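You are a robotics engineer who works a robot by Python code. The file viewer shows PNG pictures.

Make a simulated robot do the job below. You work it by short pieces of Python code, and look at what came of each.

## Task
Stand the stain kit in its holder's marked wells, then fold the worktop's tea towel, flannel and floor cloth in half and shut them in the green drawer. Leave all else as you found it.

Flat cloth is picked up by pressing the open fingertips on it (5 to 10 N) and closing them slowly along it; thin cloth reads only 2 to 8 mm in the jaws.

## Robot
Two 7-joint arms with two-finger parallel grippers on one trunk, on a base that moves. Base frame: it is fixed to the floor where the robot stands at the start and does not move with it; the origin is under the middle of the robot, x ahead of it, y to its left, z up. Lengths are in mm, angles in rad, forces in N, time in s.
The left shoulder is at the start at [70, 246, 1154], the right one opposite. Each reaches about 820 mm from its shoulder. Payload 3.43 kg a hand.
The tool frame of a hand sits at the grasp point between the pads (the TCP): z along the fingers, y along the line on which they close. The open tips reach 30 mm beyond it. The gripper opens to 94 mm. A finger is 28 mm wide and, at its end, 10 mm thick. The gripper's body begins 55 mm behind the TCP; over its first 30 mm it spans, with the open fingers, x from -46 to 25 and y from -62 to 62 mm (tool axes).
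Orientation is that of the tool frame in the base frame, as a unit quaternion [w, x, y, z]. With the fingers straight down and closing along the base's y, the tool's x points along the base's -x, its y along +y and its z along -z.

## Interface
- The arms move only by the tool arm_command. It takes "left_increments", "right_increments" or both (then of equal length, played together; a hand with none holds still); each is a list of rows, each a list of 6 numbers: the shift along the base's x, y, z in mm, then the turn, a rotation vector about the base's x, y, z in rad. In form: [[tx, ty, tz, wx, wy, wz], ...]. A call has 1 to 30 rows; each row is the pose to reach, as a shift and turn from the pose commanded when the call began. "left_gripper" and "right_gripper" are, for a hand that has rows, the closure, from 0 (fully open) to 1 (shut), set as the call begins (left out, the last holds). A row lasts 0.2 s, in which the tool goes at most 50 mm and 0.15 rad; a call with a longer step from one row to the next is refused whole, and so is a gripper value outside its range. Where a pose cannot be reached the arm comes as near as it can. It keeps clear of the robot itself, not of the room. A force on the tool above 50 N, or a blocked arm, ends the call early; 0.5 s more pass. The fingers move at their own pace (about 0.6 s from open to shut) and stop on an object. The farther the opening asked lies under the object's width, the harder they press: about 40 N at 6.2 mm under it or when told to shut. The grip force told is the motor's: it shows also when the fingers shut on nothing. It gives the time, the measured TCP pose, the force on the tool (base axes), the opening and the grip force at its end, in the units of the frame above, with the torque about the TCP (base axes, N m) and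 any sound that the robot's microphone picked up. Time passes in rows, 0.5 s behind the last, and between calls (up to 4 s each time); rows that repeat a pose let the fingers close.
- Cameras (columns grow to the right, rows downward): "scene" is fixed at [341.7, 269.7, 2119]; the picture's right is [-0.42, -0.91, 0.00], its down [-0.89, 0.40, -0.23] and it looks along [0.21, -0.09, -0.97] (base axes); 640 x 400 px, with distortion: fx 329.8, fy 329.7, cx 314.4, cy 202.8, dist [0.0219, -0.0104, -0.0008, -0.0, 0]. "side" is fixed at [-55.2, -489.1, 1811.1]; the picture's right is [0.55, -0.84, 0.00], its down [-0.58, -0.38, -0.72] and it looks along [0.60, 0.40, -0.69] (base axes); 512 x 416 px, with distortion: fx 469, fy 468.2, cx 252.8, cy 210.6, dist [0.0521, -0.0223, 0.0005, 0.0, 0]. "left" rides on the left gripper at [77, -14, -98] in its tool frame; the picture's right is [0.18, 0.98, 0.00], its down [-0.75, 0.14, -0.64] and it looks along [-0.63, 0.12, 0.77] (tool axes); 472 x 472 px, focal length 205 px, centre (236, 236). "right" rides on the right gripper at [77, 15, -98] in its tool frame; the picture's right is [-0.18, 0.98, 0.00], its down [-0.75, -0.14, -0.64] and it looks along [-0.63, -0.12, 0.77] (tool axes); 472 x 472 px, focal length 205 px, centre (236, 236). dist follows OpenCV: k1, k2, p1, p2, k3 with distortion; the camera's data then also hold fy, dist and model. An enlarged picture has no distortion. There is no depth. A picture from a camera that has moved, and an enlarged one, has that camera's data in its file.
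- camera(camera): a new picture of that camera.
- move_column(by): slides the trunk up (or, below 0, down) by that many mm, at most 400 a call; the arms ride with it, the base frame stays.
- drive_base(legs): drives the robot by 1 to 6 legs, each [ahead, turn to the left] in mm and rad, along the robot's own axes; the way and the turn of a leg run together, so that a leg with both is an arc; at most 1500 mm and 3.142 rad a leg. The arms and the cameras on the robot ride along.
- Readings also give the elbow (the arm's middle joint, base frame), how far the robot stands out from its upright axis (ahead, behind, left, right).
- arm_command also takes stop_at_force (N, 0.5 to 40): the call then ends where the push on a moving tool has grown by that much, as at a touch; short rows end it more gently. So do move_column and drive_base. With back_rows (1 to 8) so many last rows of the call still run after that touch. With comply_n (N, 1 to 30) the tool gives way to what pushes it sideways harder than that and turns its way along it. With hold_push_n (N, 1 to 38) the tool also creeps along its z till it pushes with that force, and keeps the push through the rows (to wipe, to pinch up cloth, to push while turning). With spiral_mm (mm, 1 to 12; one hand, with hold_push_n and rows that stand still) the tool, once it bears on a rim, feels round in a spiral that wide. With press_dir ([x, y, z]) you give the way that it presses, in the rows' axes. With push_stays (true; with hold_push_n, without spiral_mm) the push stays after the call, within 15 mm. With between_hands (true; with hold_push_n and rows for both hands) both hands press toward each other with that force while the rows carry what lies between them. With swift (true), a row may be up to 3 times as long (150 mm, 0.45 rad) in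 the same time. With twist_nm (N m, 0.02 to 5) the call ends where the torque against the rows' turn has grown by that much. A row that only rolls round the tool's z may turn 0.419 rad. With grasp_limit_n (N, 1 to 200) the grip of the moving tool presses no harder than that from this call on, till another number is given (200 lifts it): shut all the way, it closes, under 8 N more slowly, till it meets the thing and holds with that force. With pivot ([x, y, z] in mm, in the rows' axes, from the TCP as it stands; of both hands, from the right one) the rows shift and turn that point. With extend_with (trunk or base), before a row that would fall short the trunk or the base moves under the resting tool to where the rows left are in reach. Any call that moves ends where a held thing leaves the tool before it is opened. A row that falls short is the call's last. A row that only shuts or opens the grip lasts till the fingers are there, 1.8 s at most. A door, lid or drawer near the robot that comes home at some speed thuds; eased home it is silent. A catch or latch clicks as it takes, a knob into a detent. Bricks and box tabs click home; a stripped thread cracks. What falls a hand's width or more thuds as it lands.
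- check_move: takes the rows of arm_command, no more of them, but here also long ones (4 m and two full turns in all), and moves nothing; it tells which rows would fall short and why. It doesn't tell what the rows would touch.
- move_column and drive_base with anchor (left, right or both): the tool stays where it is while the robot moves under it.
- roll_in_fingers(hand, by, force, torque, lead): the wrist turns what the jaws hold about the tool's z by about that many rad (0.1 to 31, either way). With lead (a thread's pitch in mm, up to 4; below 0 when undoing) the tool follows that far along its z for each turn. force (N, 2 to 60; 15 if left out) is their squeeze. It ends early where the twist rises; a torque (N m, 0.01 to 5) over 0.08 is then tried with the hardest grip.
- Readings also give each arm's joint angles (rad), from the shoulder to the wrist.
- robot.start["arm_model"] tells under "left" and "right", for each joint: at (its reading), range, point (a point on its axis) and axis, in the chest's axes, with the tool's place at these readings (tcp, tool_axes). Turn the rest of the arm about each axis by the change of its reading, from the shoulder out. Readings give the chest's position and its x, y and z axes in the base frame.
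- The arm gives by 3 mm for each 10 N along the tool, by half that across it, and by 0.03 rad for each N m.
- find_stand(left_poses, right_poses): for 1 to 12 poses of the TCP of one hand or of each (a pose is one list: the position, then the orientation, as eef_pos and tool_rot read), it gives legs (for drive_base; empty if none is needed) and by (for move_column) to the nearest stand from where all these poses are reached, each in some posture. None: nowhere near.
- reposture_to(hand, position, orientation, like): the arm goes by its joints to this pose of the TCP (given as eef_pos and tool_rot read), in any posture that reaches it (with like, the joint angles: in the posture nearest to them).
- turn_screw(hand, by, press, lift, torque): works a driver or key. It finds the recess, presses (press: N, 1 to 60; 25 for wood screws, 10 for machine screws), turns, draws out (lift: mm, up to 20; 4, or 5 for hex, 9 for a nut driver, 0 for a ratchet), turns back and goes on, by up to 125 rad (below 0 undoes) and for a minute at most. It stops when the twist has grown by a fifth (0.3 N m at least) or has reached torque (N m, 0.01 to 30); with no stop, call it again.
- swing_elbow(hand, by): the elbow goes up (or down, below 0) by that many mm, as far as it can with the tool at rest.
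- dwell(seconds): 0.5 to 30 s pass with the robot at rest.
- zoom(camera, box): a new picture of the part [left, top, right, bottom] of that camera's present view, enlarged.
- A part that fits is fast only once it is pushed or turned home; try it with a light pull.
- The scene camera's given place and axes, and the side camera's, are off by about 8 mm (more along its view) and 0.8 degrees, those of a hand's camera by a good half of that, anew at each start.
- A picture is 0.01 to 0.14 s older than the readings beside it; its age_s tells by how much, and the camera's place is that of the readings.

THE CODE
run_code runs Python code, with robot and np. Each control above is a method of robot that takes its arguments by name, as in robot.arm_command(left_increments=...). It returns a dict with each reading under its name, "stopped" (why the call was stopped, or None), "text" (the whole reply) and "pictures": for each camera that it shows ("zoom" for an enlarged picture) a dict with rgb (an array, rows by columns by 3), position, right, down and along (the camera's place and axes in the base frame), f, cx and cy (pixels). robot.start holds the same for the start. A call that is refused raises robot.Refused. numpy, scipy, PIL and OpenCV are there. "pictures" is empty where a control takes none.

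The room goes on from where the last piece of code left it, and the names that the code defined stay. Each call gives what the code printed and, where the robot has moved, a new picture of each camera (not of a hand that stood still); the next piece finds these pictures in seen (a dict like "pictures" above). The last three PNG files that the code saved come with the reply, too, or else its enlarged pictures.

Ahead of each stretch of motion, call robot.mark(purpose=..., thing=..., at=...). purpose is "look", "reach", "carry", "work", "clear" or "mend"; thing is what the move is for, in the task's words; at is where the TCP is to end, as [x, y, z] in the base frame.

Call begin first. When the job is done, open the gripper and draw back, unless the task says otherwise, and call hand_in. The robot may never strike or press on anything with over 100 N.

Request:
begin()

```text
The code runs in /workdir/runs/start0.
t: 0.0
left_eef_pos: [518.0, 122.3, 1126.3]
left_tool_rot: [0.0, 0.0, 1.0, 0.0]
left_force: [0.0, 0.0, 0.0]
left_wrist_torque: [0.0, 0.0, 0.0]
left_finger_gap: 94.0
left_grasp_force: 0.2
left_joint angles: [2.508, 0.339, 0.754, 1.529, -0.182, -1.614, 1.187]
left_elbow: [253.0, 323.0, 1366.0]
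right_eef_pos: [386.7, -267.1, 1158.3]
right_tool_rot: [0.001, -0.001, 1.0, 0.001]
right_force: [0.0, 0.0, 0.0]
right_wrist_torque: [0.0, 0.0, 0.0]
right_finger_gap: 94.0
right_grasp_force: 0.0
right_joint angles: [2.635, 1.133, 1.002, 2.068, -0.251, -2.178, 1.623]
right_elbow: [154.0, -498.0, 1273.0]
trunk travel left (down, up): [-734.0, 106.0]
robot x, y, heading: [4.2, 0.3, 0.001]
stands out: [580.0, 270.0, 400.0, 570.0]
chest position: [0.2, -0.1, 1153.5]
chest axes: [[1.0, 0.0, -0.0002], [0.0, 1.0, 0.0001], [0.0002, -0.0001, 1.0]]
at 0 s; pictures: scene, right, left, side
```

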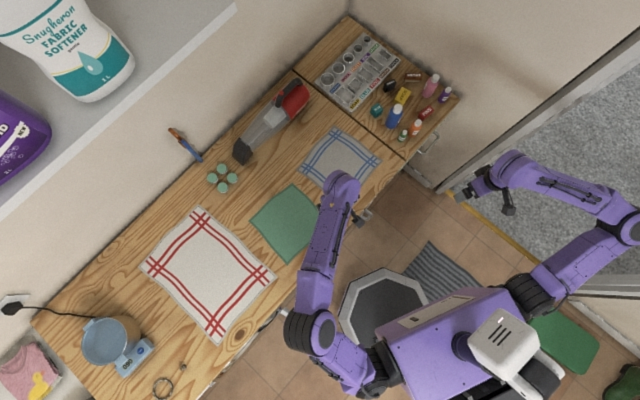

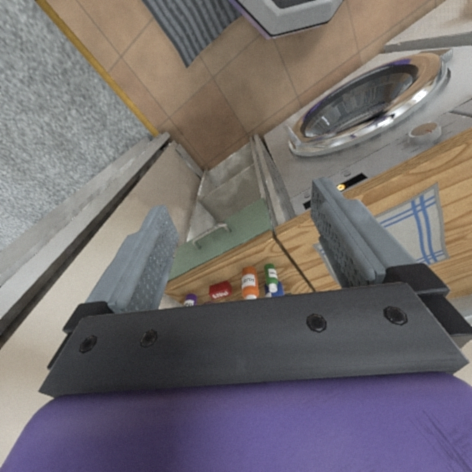

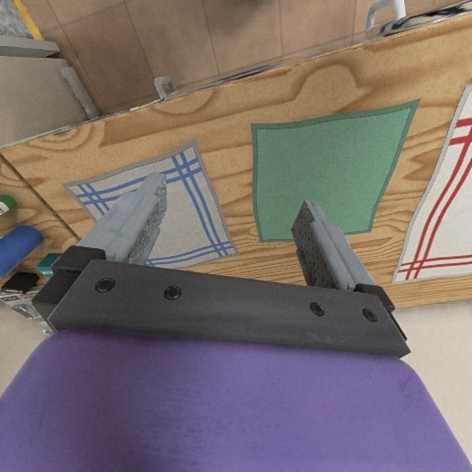

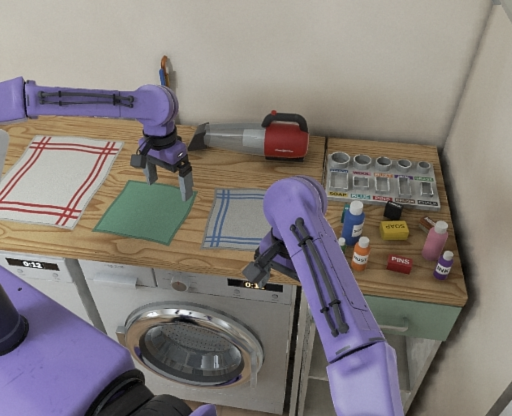

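```python
from PIL import Image
import cv2, json
print(robot.start.keys())
for k,v in robot.start['pictures'].items():
    print(k,{a:(b if a!='rgb' else b.shape) for a,b in v.items()})
print(robot.start['arm_model'])
z1=robot.zoom(camera='side',box=[315,135,475,295])
z2=robot.zoom(camera='scene',box=[305,20,465,160])
print({a:(b if a!='rgb' else b.shape) for a,b in z1['pictures']['zoom'].items()})
print(z1['text'])
```

```text
dict_keys(['stopped', 'text', 't', 'left_eef_pos', 'left_tool_rot', 'left_force', 'left_wrist_torque', 'left_finger_gap', 'left_grasp_force', 'left_joint angles', 'left_elbow', 'right_eef_pos', 'right_tool_rot', 'right_force', 'right_wrist_torque', 'right_finger_gap', 'right_grasp_force', 'right_joint angles', 'right_elbow', 'trunk travel left (down, up)', 'robot x, y, heading', 'stands out', 'chest position', 'chest axes', 'pictures', 'arm_model'])
scene {'position': array([ 341.7,  269.7, 2119. ]), 'right': array([-0.4154, -0.9096,  0.    ]), 'down': array([-0.8856,  0.4044, -0.2285]), 'along': array([ 0.2078, -0.0949, -0.9736]), 'f': 329.8, 'cx': 314.4, 'cy': 202.8, 'fy': 329.7, 'dist': array([ 0.0219, -0.0104, -0.0008, -0.    ,  0.    ]), 'model': 'radial', 'age_s': 0.045, 'rgb': (400, 640, 3)}
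right {'position': array([ 309.5, -253.1, 1257.1]), 'right': array([0.1828, 0.9831, 0.0014]), 'down': array([ 0.7523, -0.1408,  0.6436]), 'along': array([ 0.633 , -0.1166, -0.7653]), 'f': 205.1, 'cx': 236.0, 'cy': 236.0, 'age_s': 0.047, 'rgb': (472, 472, 3)}
left {'position': array([ 441.2,  107.9, 1225.4]), 'right': array([-1.848e-01,  9.828e-01,  6.000e-04]), 'down': array([0.7529, 0.1412, 0.6428]), 'along': array([ 0.6317,  0.1192, -0.766 ]), 'f': 205.1, 'cx': 236.0, 'cy': 236.0, 'age_s': 0.029, 'rgb': (472, 472, 3)}
side {'position': array([ -55.2, -489.1, 1811.1]), 'right': array([ 0.5484, -0.8362,  0.    ]), 'down': array([-0.5796, -0.3801, -0.7208]), 'along': array([ 0.6027,  0.3953, -0.6931]), 'f': 469.0, 'cx': 252.8, 'cy': 210.6, 'fy': 468.2, 'dist': array([ 0.0521, -0.0223,  0.0005,  0.    ,  0.    ]), 'model': 'radial', 'age_s': 0.015, 'rgb': (416, 512, 3)}
{'left': {'at': [2.50769, 0.3379, 0.75416, 1.52978, -0.18151, -1.61426, 1.18613], 'range': [[-1.15192, 2.96706], [-0.40143, 2.56563], [-2.56563, 2.56563], [0.03491, 2.51327], [-2.86234, 2.86234], [-2.86234, 2.86234], [-3.00197, 3.00197]], 'point': [[69.8, 177.2, 0.1], [69.8, 246.4, 0.1], [118.3, 275.2, 66.1], [253.0, 323.3, 212.8], [348.3, 266.3, 212.4], [517.5, 122.5, 163.0], [517.5, 122.5, 108.0]], 'axis': [[0.0, -1.0, 0.0001], [-0.8059, 0.0001, 0.5921], [-0.5586, -0.3316, -0.7602], [0.4087, 0.6875, -0.6002], [-0.7441, 0.6319, 0.2171], [-0.8029, -0.3255, 0.4994], [-0.0009, -0.0002, 1.0]], 'slides': [False, False, False, False, False, False, False], 'tcp': [517.7, 122.6, -27.0], 'tool_axes': [[-1.0, -0.0005, -0.0009], [-0.0005, 1.0, 0.0002], [0.0009, 0.0002, -1.0]]}, 'right': {'at': [2.6358, 1.13342, 1.00112, 2.06839, -0.25185, -2.17852, 1.62281], 'range': [[-1.15192, 2.96706], [-0.40143, 2.56563], [-2.56563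, 2.56563], [0.03491, 2.51327], [-2.86234, 2.86234], [-2.86234, 2.86234], [-3.00197, 3.00197]], 'point': [[69.8, -176.9, 0.1], [69.8, -246.2, 0.1], [87.6, -324.8, 32.3], [154.2, -497.8, 119.5], [240.1, -436.6, 154.2], [385.9, -266.9, 195.1], [386.1, -266.9, 140.1]], 'axis': [[0.0, -1.0, 0.0001], [0.8749, -0.0001, -0.4843], [0.2052, -0.9058, 0.3707], [-0.5001, 0.2286, 0.8353], [0.6414, 0.7458, 0.1799], [0.8657, 0.0463, -0.4984], [0.0021, 0.0007, -1.0]], 'slides': [False, False, False, False, False, False, False], 'tcp': [386.3, -266.8, 5.1], 'tool_axes': [[-1.0, -0.0011, -0.002], [-0.0011, 1.0, 0.0007], [0.0021, 0.0007, -1.0]]}}
{'position': array([ -55.2, -489.1, 1811.1]), 'right': array([ 0.5484, -0.8362,  0.    ]), 'down': array([-0.5796, -0.3801, -0.7208]), 'along': array([ 0.6027,  0.3953, -0.6931]), 'f': 1220.2, 'cx': -111.0, 'cy': 196.5, 'age_s': 0.015, 'rgb': (416, 512, 3)}
2.60 times; it has an f, cx and cy of its own
at 0 s; pictures: 002_zoom.png, 003_zoom.png
```

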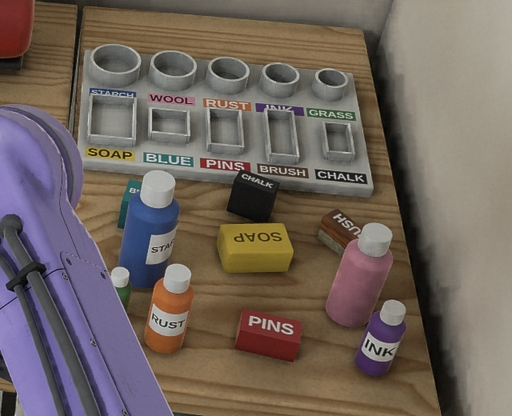

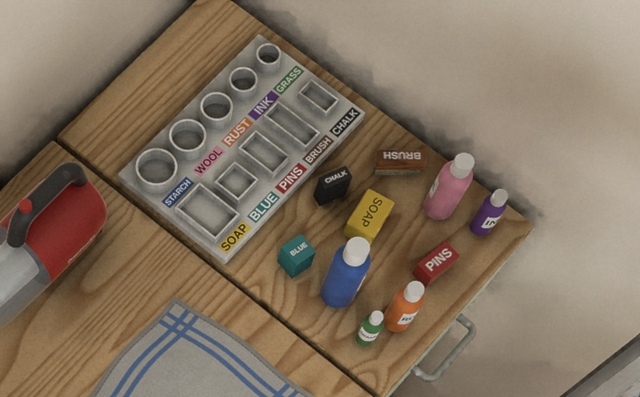

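```python
import os
Z={}
def zm(name,cam,box):
    r=robot.zoom(camera=cam,box=box); Z[name]=r['pictures']['zoom']; return Z[name]
zm('side_holder','side',[320,145,445,215])
zm('side_items','side',[330,190,460,290])
zm('scene_holder','scene',[310,28,405,118])
```

```text
at 0 s; pictures: 004_zoom.png, 005_zoom.png, 006_zoom.png
```

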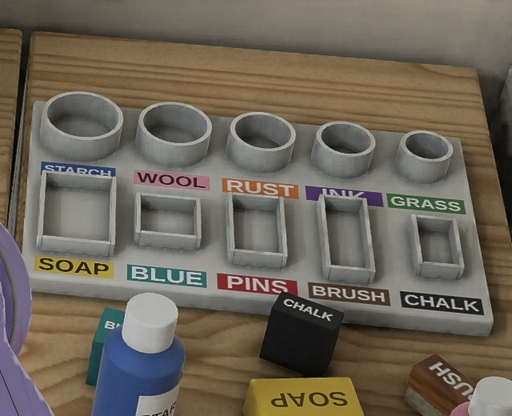

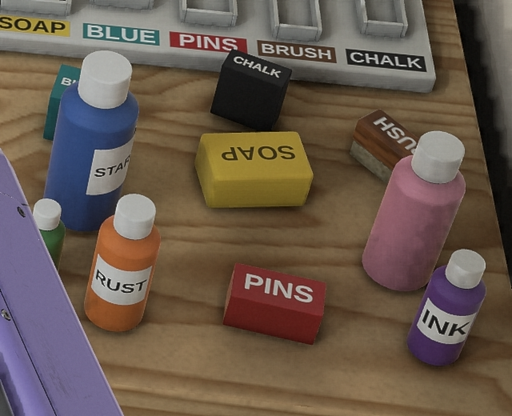

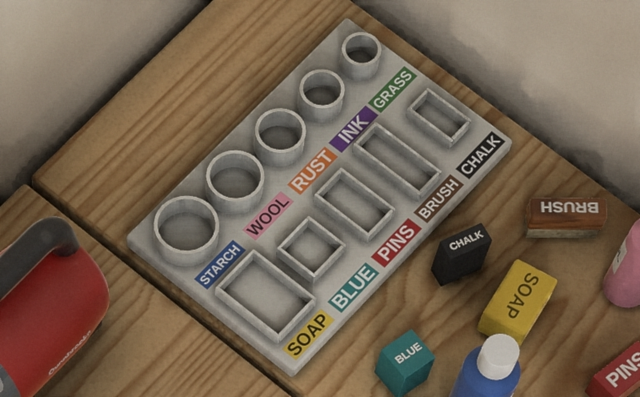

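```python
zm('scene_items','scene',[365,62,462,150])
zm('side_drawer','side',[290,260,490,416])
zm('right_drawer','right',[150,130,320,310])
```

```text
at 0 s; pictures: 007_zoom.png, 008_zoom.png, 009_zoom.png
```

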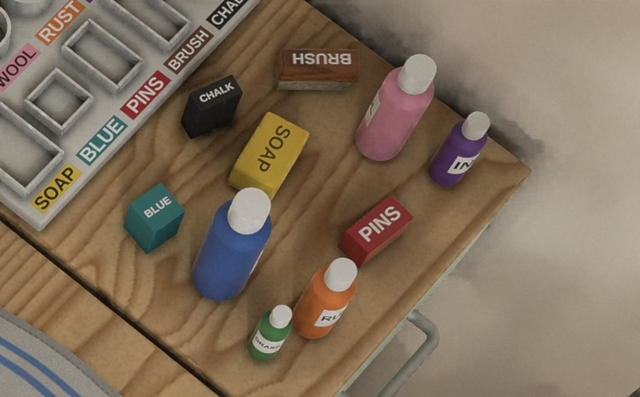

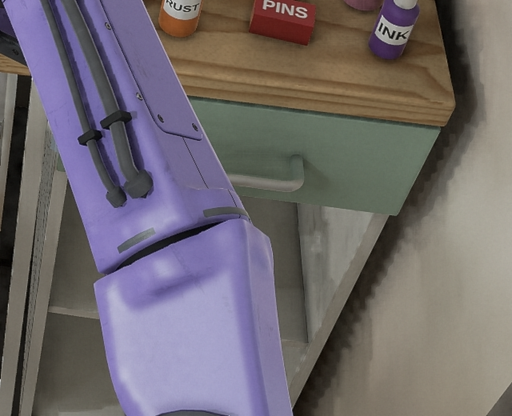

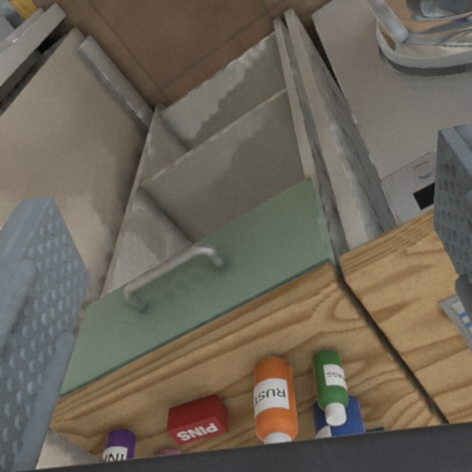

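```python
from scipy.spatial.transform import Rotation as Rot
from scipy.optimize import least_squares
np.set_printoptions(precision=1,suppress=True,linewidth=160)
S0=robot.start['pictures']
def axes(p):
    M=np.array([p['right'],p['down'],p['along']],float)
    U,_,Vt=np.linalg.svd(M); return U@Vt
def ray(p,u,v):
    x=(u-p['cx'])/p['f']; y=(v-p['cy'])/p.get('fy',p['f'])
    if 'dist' in p and p['dist'] is not None:
        q=cv2.undistortPoints(np.array([[[x,y]]],float),np.eye(3),np.array(p['dist'],float))[0,0]; x,y=q
    d=axes(p).T@np.array([x,y,1.0]); return np.array(p['position'],float),d/np.linalg.norm(d)
def proj(p,P):
    P=np.atleast_2d(np.array(P,float))
    c=(P-p['position'])@axes(p).T
    x=c[:,0]/c[:,2]; y=c[:,1]/c[:,2]
    if 'dist' in p and p['dist'] is not None:
        k1,k2,p1,p2,k3=p['dist']; r2=x*x+y*y; s=1+k1*r2+k2*r2**2+k3*r2**3
        x,y=x*s+2*p1*x*y+p2*(r2+2*x*x), y*s+p1*(r2+2*y*y)+2*p2*x*y
    uv=np.stack([x*p['f']+p['cx'],y*p.get('fy',p['f'])+p['cy']],1)
    uv[c[:,2]<=1]=-1e4
    return uv
def onz(p,u,v,z):
    o,d=ray(p,u,v); return o+d*(z-o[2])/d[2]
def tri(*obs):
    A=np.zeros((3,3));b=np.zeros(3);R=[]
    for p,u,v in obs:
        o,d=ray(p,u,v); M=np.eye(3)-np.outer(d,d); A+=M;b+=M@o;R.append((o,M))
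    X=np.linalg.solve(A,b); return X,[round(float(np.linalg.norm(M@(X-o))),1) for o,M in R]
def ortho(p,z,x0,x1,y0,y1,s=1.0,grid=50):
    # picture up = +x, left=+y
    xs=np.arange(x1,x0,-1/s); ys=np.arange(y1,y0,-1/s)
    X,Y=np.meshgrid(xs,ys,indexing='ij')
    uv=proj(p,np.stack([X.ravel(),Y.ravel(),np.full(X.size,z)],1)).reshape(X.shape+(2,)).astype(np.float32)
    im=cv2.remap(np.ascontiguousarray(p['rgb']),uv[...,0],uv[...,1],cv2.INTER_CUBIC)
    if grid:
        ov=im.copy()
        for x in np.arange(np.ceil(x0/grid)*grid,x1,grid):
            r=int(round((x1-x)*s)); cv2.line(ov,(0,r),(im.shape[1],r),(0,255,255),1); cv2.putText(im,str(int(x)),(2,r-2),0,0.4,(255,255,0),1);cv2.putText(ov,str(int(x)),(2,r-2),0,0.4,(255,255,0),1)
        for y in np.arange(np.ceil(y0/grid)*grid,y1,grid):
            c=int(round((y1-y)*s)); cv2.line(ov,(c,0),(c,im.shape[0]),(0,255,255),1); cv2.putText(im,str(int(y)),(c+2,12),0,0.4,(255,255,0),1);cv2.putText(ov,str(int(y)),(c+2,12),0,0.4,(255,255,0),1)
        im=cv2.addWeighted(im,0.7,ov,0.3,0)
    return im
def save(im,name): Image.fromarray(np.ascontiguousarray(im)).save(name)
# triangulate
sc,sd,L,Rr=S0['scene'],S0['side'],S0['left'],S0['right']
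print('green near-left',tri((sc,286,263),(sd,95,234),(L,419,99)))
print('green near-right',tri((sd,168,245),(L,251,123)))
print('green far-left',tri((sc,249,220),(sd,130,180),(L,372,232)))
print('green far-right',tri((sc,291,184),(L,260,242)))
print('blue far-left',tri((sc,297,169),(sd,216,188),(L,239,254)))
print('table corner',tri((Z['scene_items'],531,171),(Z['side_drawer'],455,105)))
print('holder FR',tri((Z['scene_holder'],511,140),(Z['side_holder'],493,321)))
print('holder BR',tri((Z['scene_holder'],347,18),(Z['side_holder'],460,137)))
print('holder BL',tri((Z['scene_holder'],127,236),(Z['side_holder'],34,100)))
for n,a,b in [('st',(186,225),(82,116)),('wo',(235,175),(174,122)),('ru',(280,130),(262,132)),('in',(322,88),(344,139)),('gr',(361,48),(426,144))]:
    print(n,tri((Z['scene_holder'],*a),(Z['side_holder'],*b)))
for n,a,b in [('st',(250,205),(105,68)),('wo',(420,69),(440,146)),('ru',(343,270),(135,206)),('in',(477,122),(467,260)),('gr',(282,315),(47,208))]:
    print(n,tri((Z['scene_items'],*a),(Z['side_items'],*b)))
```

```text
green near-left (array([435.2, 339.5, 903.3]), [4.7, 8.5, 9.9])
green near-right (array([500.4, 138.5, 909.5]), [2.3, 2.3])
green far-left (array([635.6, 400.6, 919.2]), [3.3, 6.2, 7.3])
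green far-right (array([699.9, 204.1, 920.8]), [1.3, 1.3])
blue far-left (array([744.8, 164.1, 916.8]), [6.5, 1.9, 7.4])
table corner (array([ 735.1, -545.9,  933.6]), [0.0, 0.0])
holder FR (array([ 985.2, -407. ,  945.5]), [2.4, 2.4])
holder BR (array([1162.7, -327.9,  946.5]), [2.9, 2.9])
holder BL (array([1044.1,  -48.4,  939.1]), [3.4, 3.4])
st (array([1020.9,  -95.6,  958.6]), [3.1, 3.1])
wo (array([1045.8, -155.3,  962.6]), [3.3, 3.3])
ru (array([1070.6, -212. ,  962. ]), [3.6, 3.6])
in (array([1092.1, -264.2,  964.4]), [4.0, 4.0])
gr (array([1114.2, -314.5,  966.7]), [3.4, 3.4])
st (array([ 762.2, -249. , 1047.5]), [1.8, 1.8])
wo (array([ 815.9, -435.7, 1039.7]), [1.7, 1.7])
ru (array([ 691.3, -303. , 1022. ]), [0.9, 0.9])
in (array([ 766.2, -473.8, 1010.9]), [1.0, 1.0])
gr (array([ 686.1, -253.4,  994.9]), [0.2, 0.2])
at 0 s; pictures: none, as the robot has not moved
```

```python
full=robot.zoom(camera='scene',box=[0,0,640,400])['pictures']['zoom'] if False else None
save(ortho(sc,920,-100,1300,-700,1300,s=0.6,grid=100),'o_top.png')
save(ortho(sc,0,-800,1300,-1500,900,s=0.45,grid=100),'o_floor.png')
save(ortho(sd,920,200,1300,-700,900,s=0.7,grid=100),'o_side.png')
```

```text
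at 0 s; pictures: o_top.png, o_floor.png, o_side.png
```

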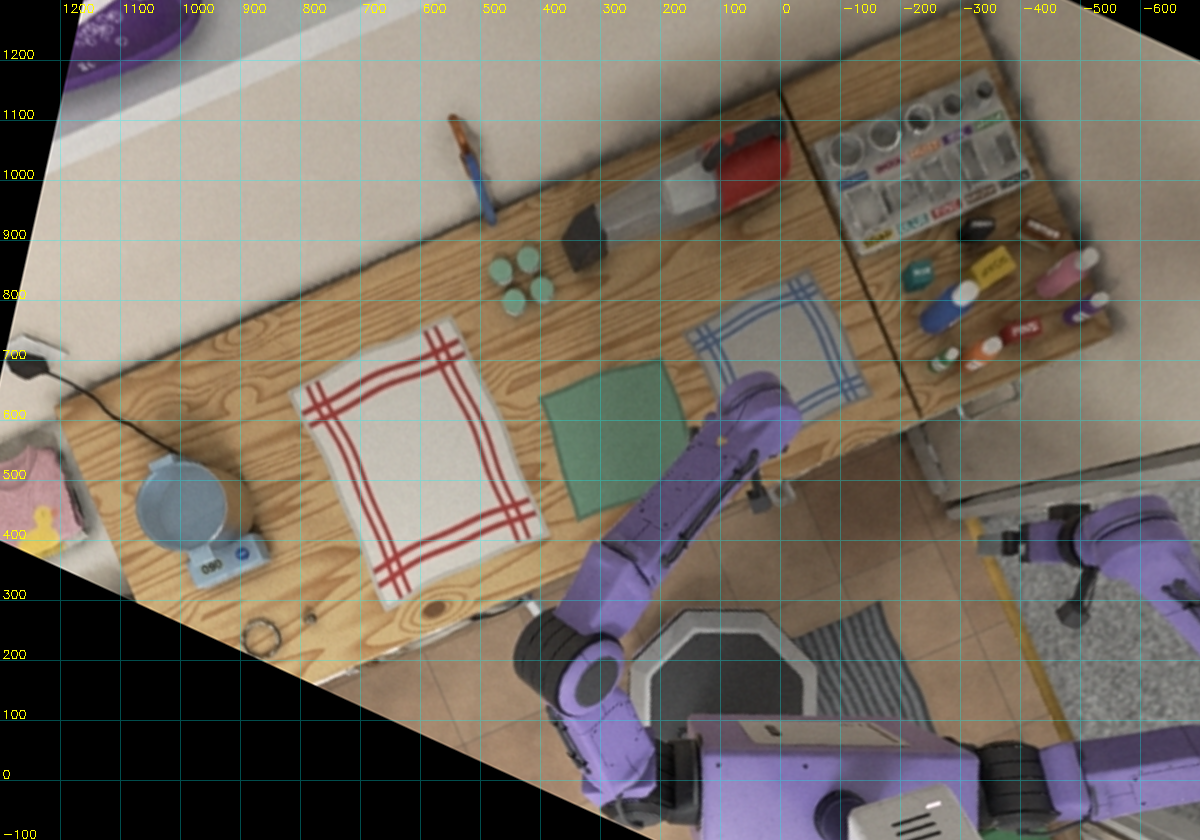

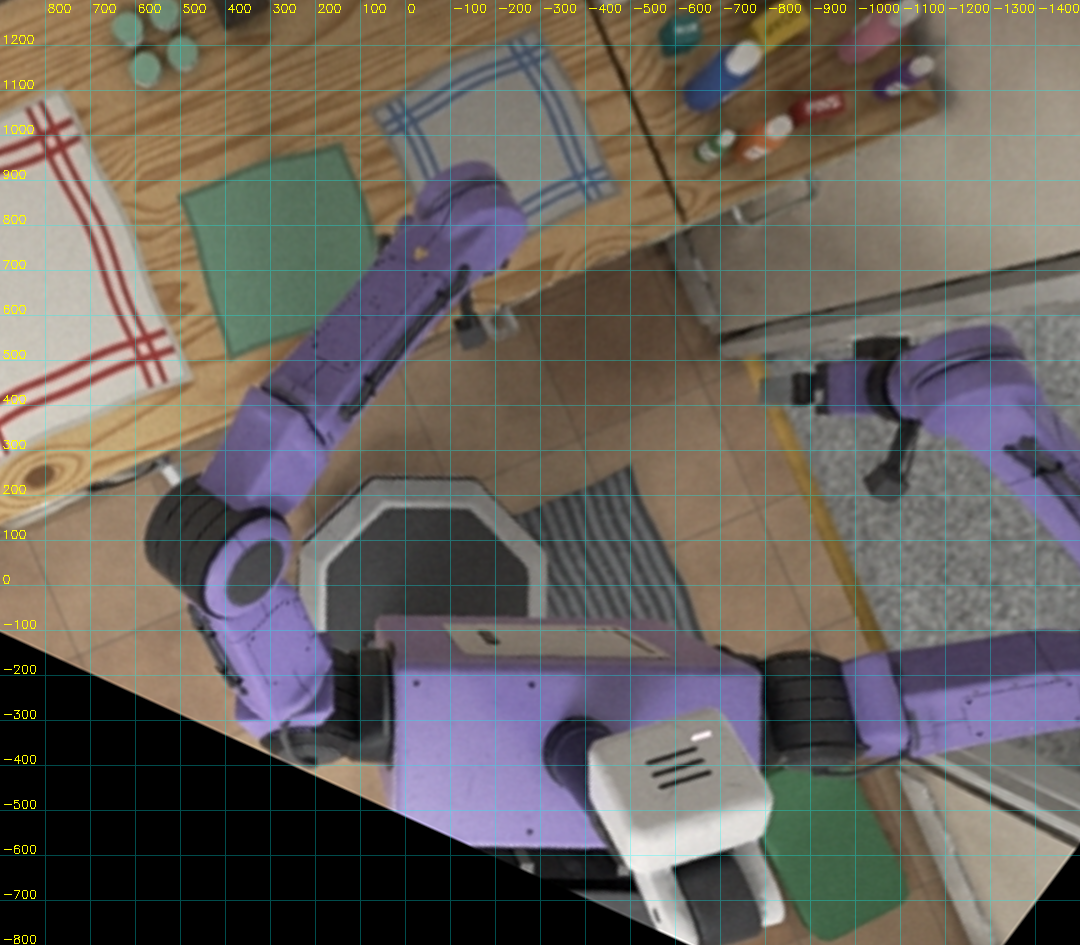

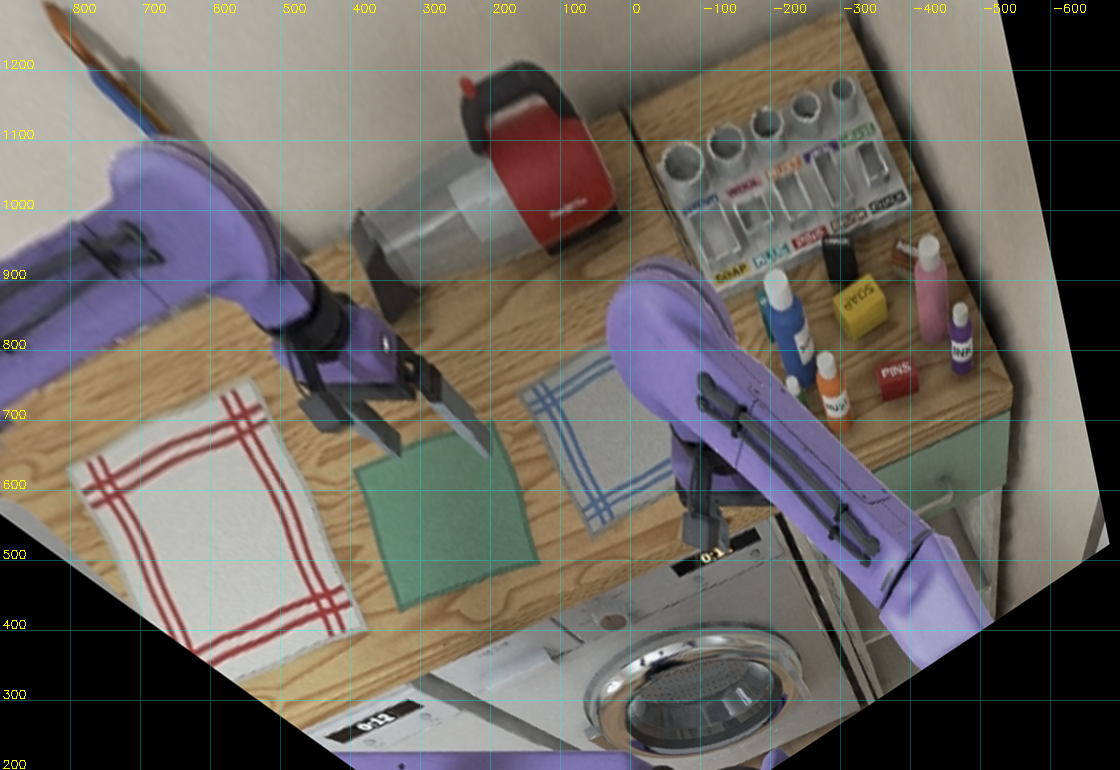

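```python
import time
SIZE={'scene':(640,400),'side':(512,416),'left':(472,472),'right':(472,472)}
def hires(cam,k=3,box=None):
    W,H=SIZE[cam]
    if box is None: box=[0,0,W,H]
    l,t,r,b=box
    tw,th=W/k,H/k
    nx=max(1,int(np.ceil((r-l-4)/(tw-4)-1e-6))); ny=max(1,int(np.ceil((b-t-4)/(th-4)-1e-6)))
    xs=np.linspace(l,max(l,r-tw),nx); ys=np.linspace(t,max(t,b-th),ny)
    tiles=[]
    for y in ys:
        for x in xs:
            x=min(x,W-tw);y=min(y,H-th)
            tiles.append(robot.zoom(camera=cam,box=[float(x),float(y),float(x+tw),float(y+th)])['pictures']['zoom'])
    f=tiles[0]['f']
    ext=np.array([[(-p['cx'])/p['f'],(-p['cy'])/p['f'],(p['rgb'].shape[1]-1-p['cx'])/p['f'],(p['rgb'].shape[0]-1-p['cy'])/p['f']] for p in tiles])
    x0,y0=ext[:,0].min(),ext[:,1].min(); x1,y1=ext[:,2].max(),ext[:,3].max()
    cx,cy=-x0*f,-y0*f; w,h=int((x1-x0)*f)+1,int((y1-y0)*f)+1
    out=np.zeros((h,w,3),np.uint8)
    for p in tiles:
        s=f/p['f']; M=np.array([[s,0,cx-s*p['cx']],[0,s,cy-s*p['cy']]])
        im=cv2.warpAffine(np.ascontiguousarray(p['rgb']),M,(w,h),flags=cv2.INTER_CUBIC,borderMode=cv2.BORDER_REPLICATE)
        m=cv2.warpAffine(np.ones(p['rgb'].shape[:2],np.uint8),M,(w,h),flags=cv2.INTER_NEAREST)>0
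        out[m]=im[m]
    p=tiles[0]
    return dict(rgb=out,position=p['position'],right=p['right'],down=p['down'],along=p['along'],f=f,cx=cx,cy=cy,cam=cam)
t0=time.time()
H={}
H['scene0']=hires('scene',4)
print(time.time()-t0)
H['side0']=hires('side',3)
H['left0']=hires('left',3)
H['right0']=hires('right',3)
print(time.time()-t0)
for k,v in H.items(): print(k,v['rgb'].shape,v['f'],v['cx'],v['cy'])
save(cv2.resize(H['scene0']['rgb'],None,fx=0.6,fy=0.6,interpolation=cv2.INTER_AREA),'a.png');save(H['side0']['rgb'],'b.png');save(H['right0']['rgb'],'c.png')
```

```text
18.59433889389038
45.636327266693115
scene0 (1588, 2541, 3) 1317.7 1248.7325142639788 804.0338317474702
side0 (1248, 1533, 3) 1416.6 757.4288936170212 632.3498797566841
left0 (1416, 1416, 3) 615.6 708.2000000000002 708.2000000000002
right0 (1416, 1416, 3) 615.6 708.2000000000002 708.2000000000002
at 0 s; pictures: a.png, b.png, c.png
```

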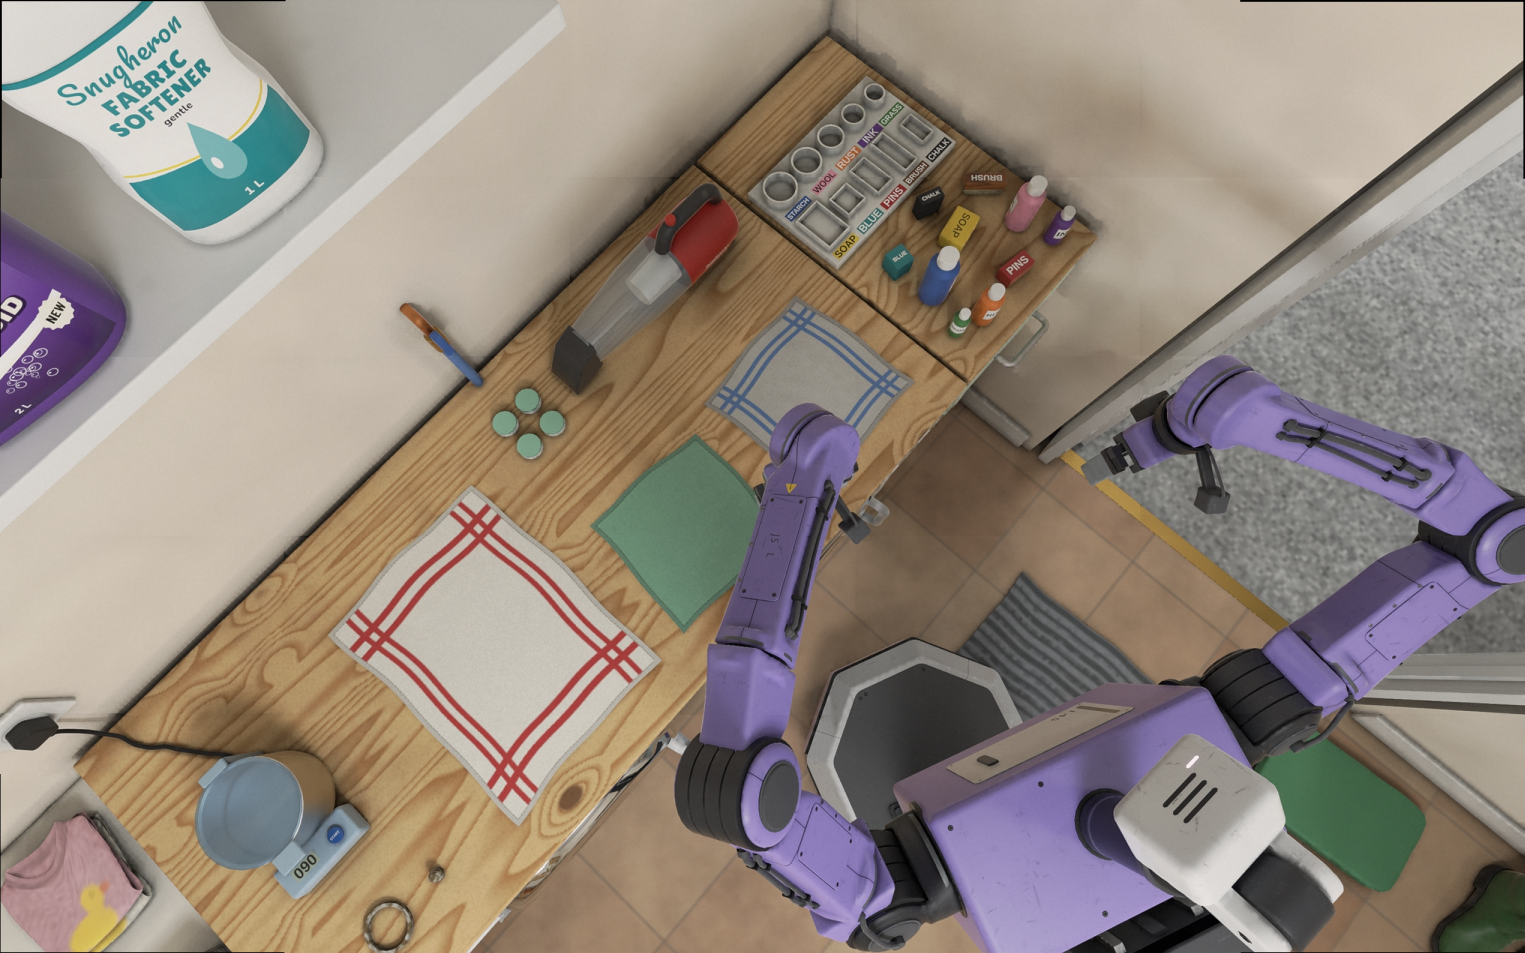

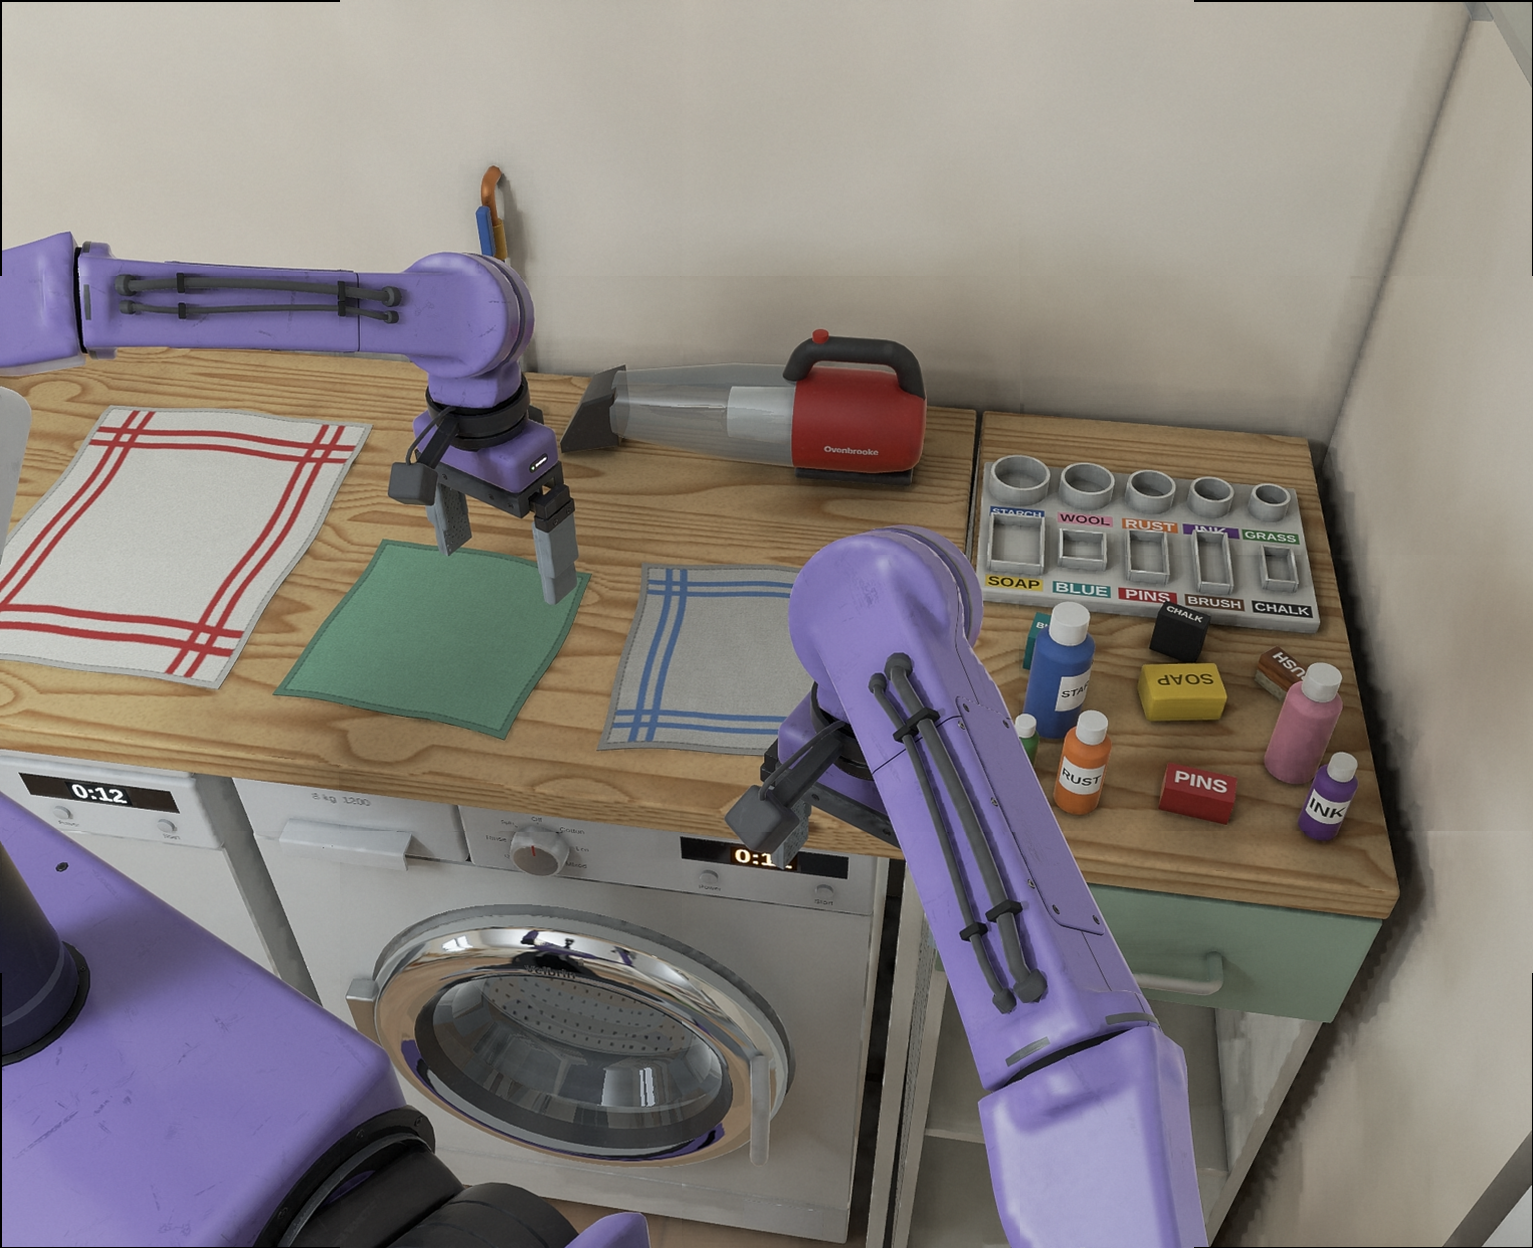

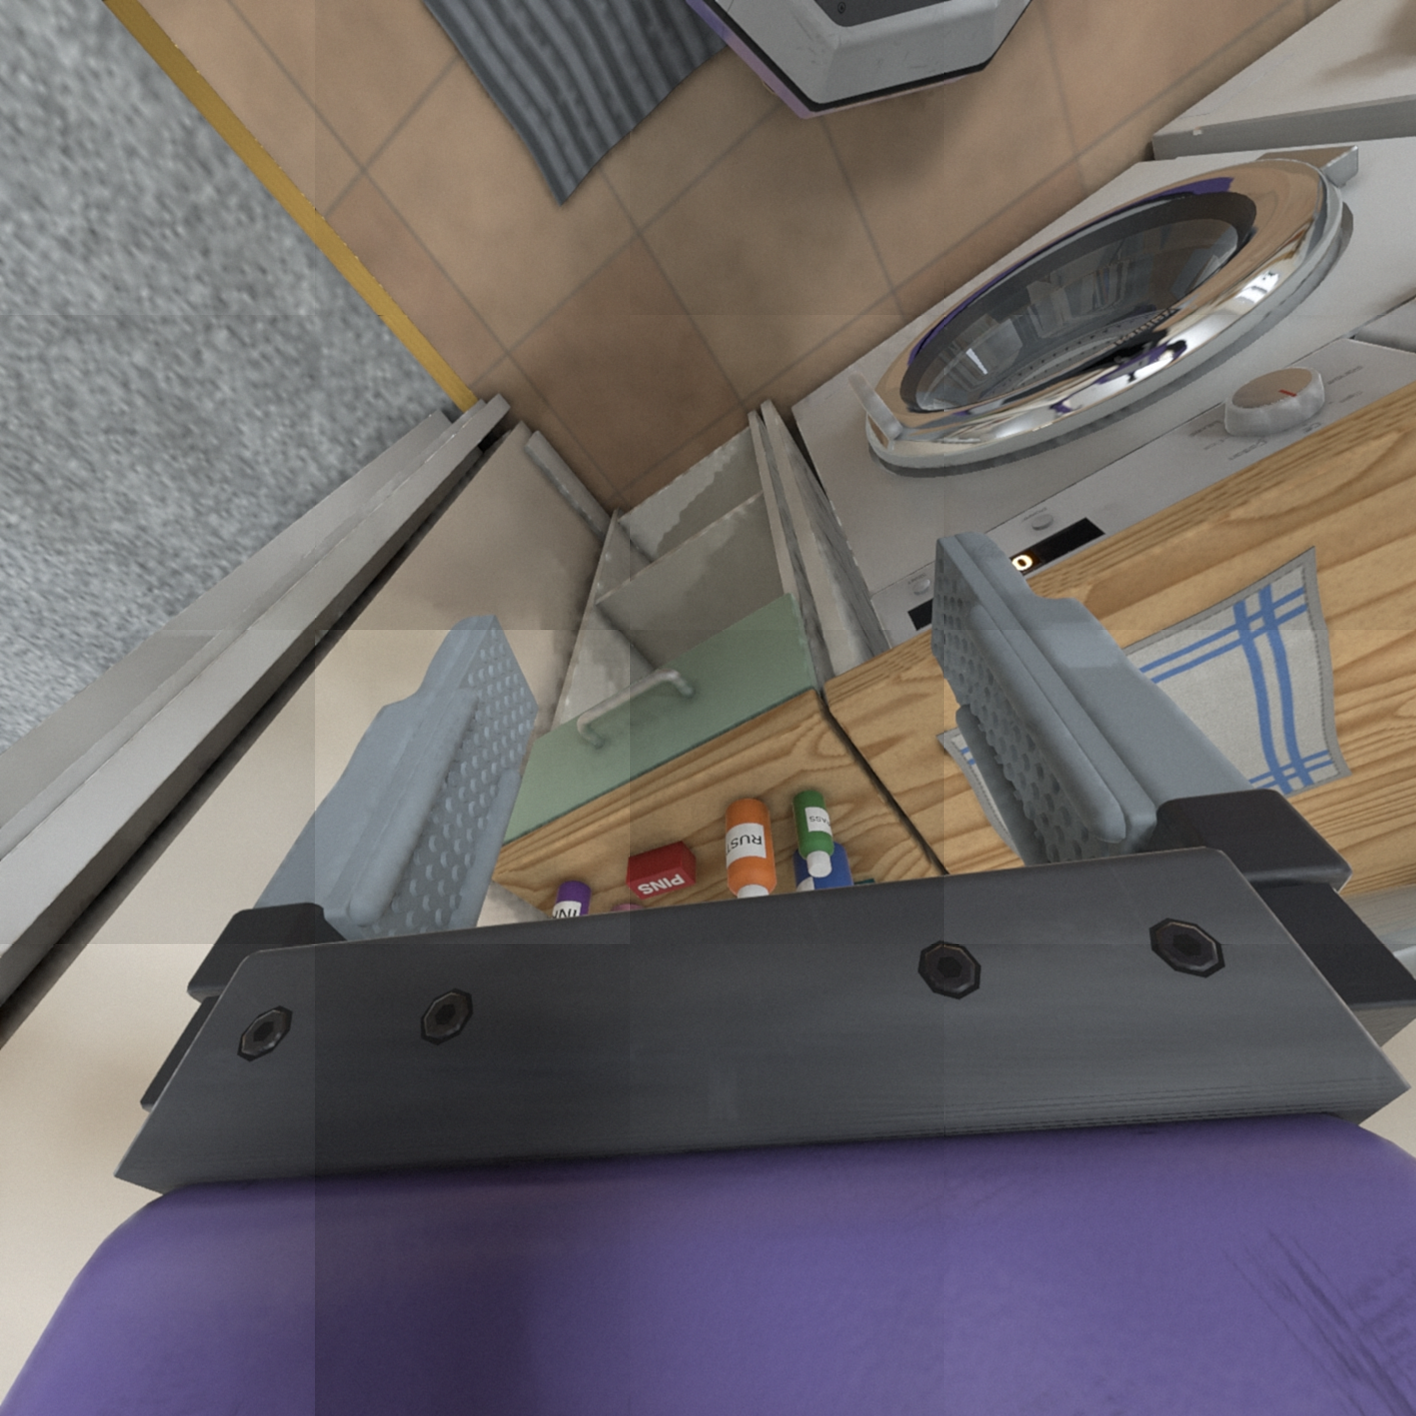

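```python
TH=np.radians(22.7)
def W2R(P,th=None):
    th=TH if th is None else th
    P=np.array(P,float); c,s=np.cos(th),np.sin(th); Q=P.copy(); Q[...,0]=P[...,0]*c+P[...,1]*s; Q[...,1]=-P[...,0]*s+P[...,1]*c; return Q
def R2W(P,th=None):
    th=TH if th is None else th
    return W2R(P,-th)
def rortho(p,z,u0,u1,v0,v1,s=1.0,grid=50,raw=False):
    us=u1-np.arange(int((u1-u0)*s))/s; vs=v1-np.arange(int((v1-v0)*s))/s
    U,V=np.meshgrid(us,vs,indexing='ij')
    uv=proj(p,R2W(np.stack([U.ravel(),V.ravel(),np.full(U.size,float(z))],1))).reshape(U.shape+(2,)).astype(np.float32)
    im=cv2.remap(np.ascontiguousarray(p['rgb']),uv[...,0],uv[...,1],cv2.INTER_CUBIC)
    if grid:
        ov=im.copy()
        for x in np.arange(np.ceil(u0/grid)*grid,u1,grid):
            r=int(round((u1-x)*s)); cv2.line(ov,(0,r),(im.shape[1],r),(0,255,255),1)
            for q in (im,ov): cv2.putText(q,str(int(x)),(2,r-2),0,0.4,(255,255,0),1)
        for y in np.arange(np.ceil(v0/grid)*grid,v1,grid):
            c=int(round((v1-y)*s)); cv2.line(ov,(c,0),(c,im.shape[0]),(0,255,255),1)
            for q in (im,ov): cv2.putText(q,str(int(y)),(c+2,12),0,0.4,(255,255,0),1)
        im=cv2.addWeighted(im,0.75,ov,0.25,0)
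    return im
ims=[rortho(H[k],920,420,1100,-850,900,s=0.8,grid=100) for k in ['scene0','side0','left0','right0']]
save(np.vstack(ims[:2]),'a.png');save(np.vstack(ims[2:]),'b.png')
save(H['left0']['rgb'],'c.png')
```

```text
at 0 s; pictures: a.png, b.png, c.png
```

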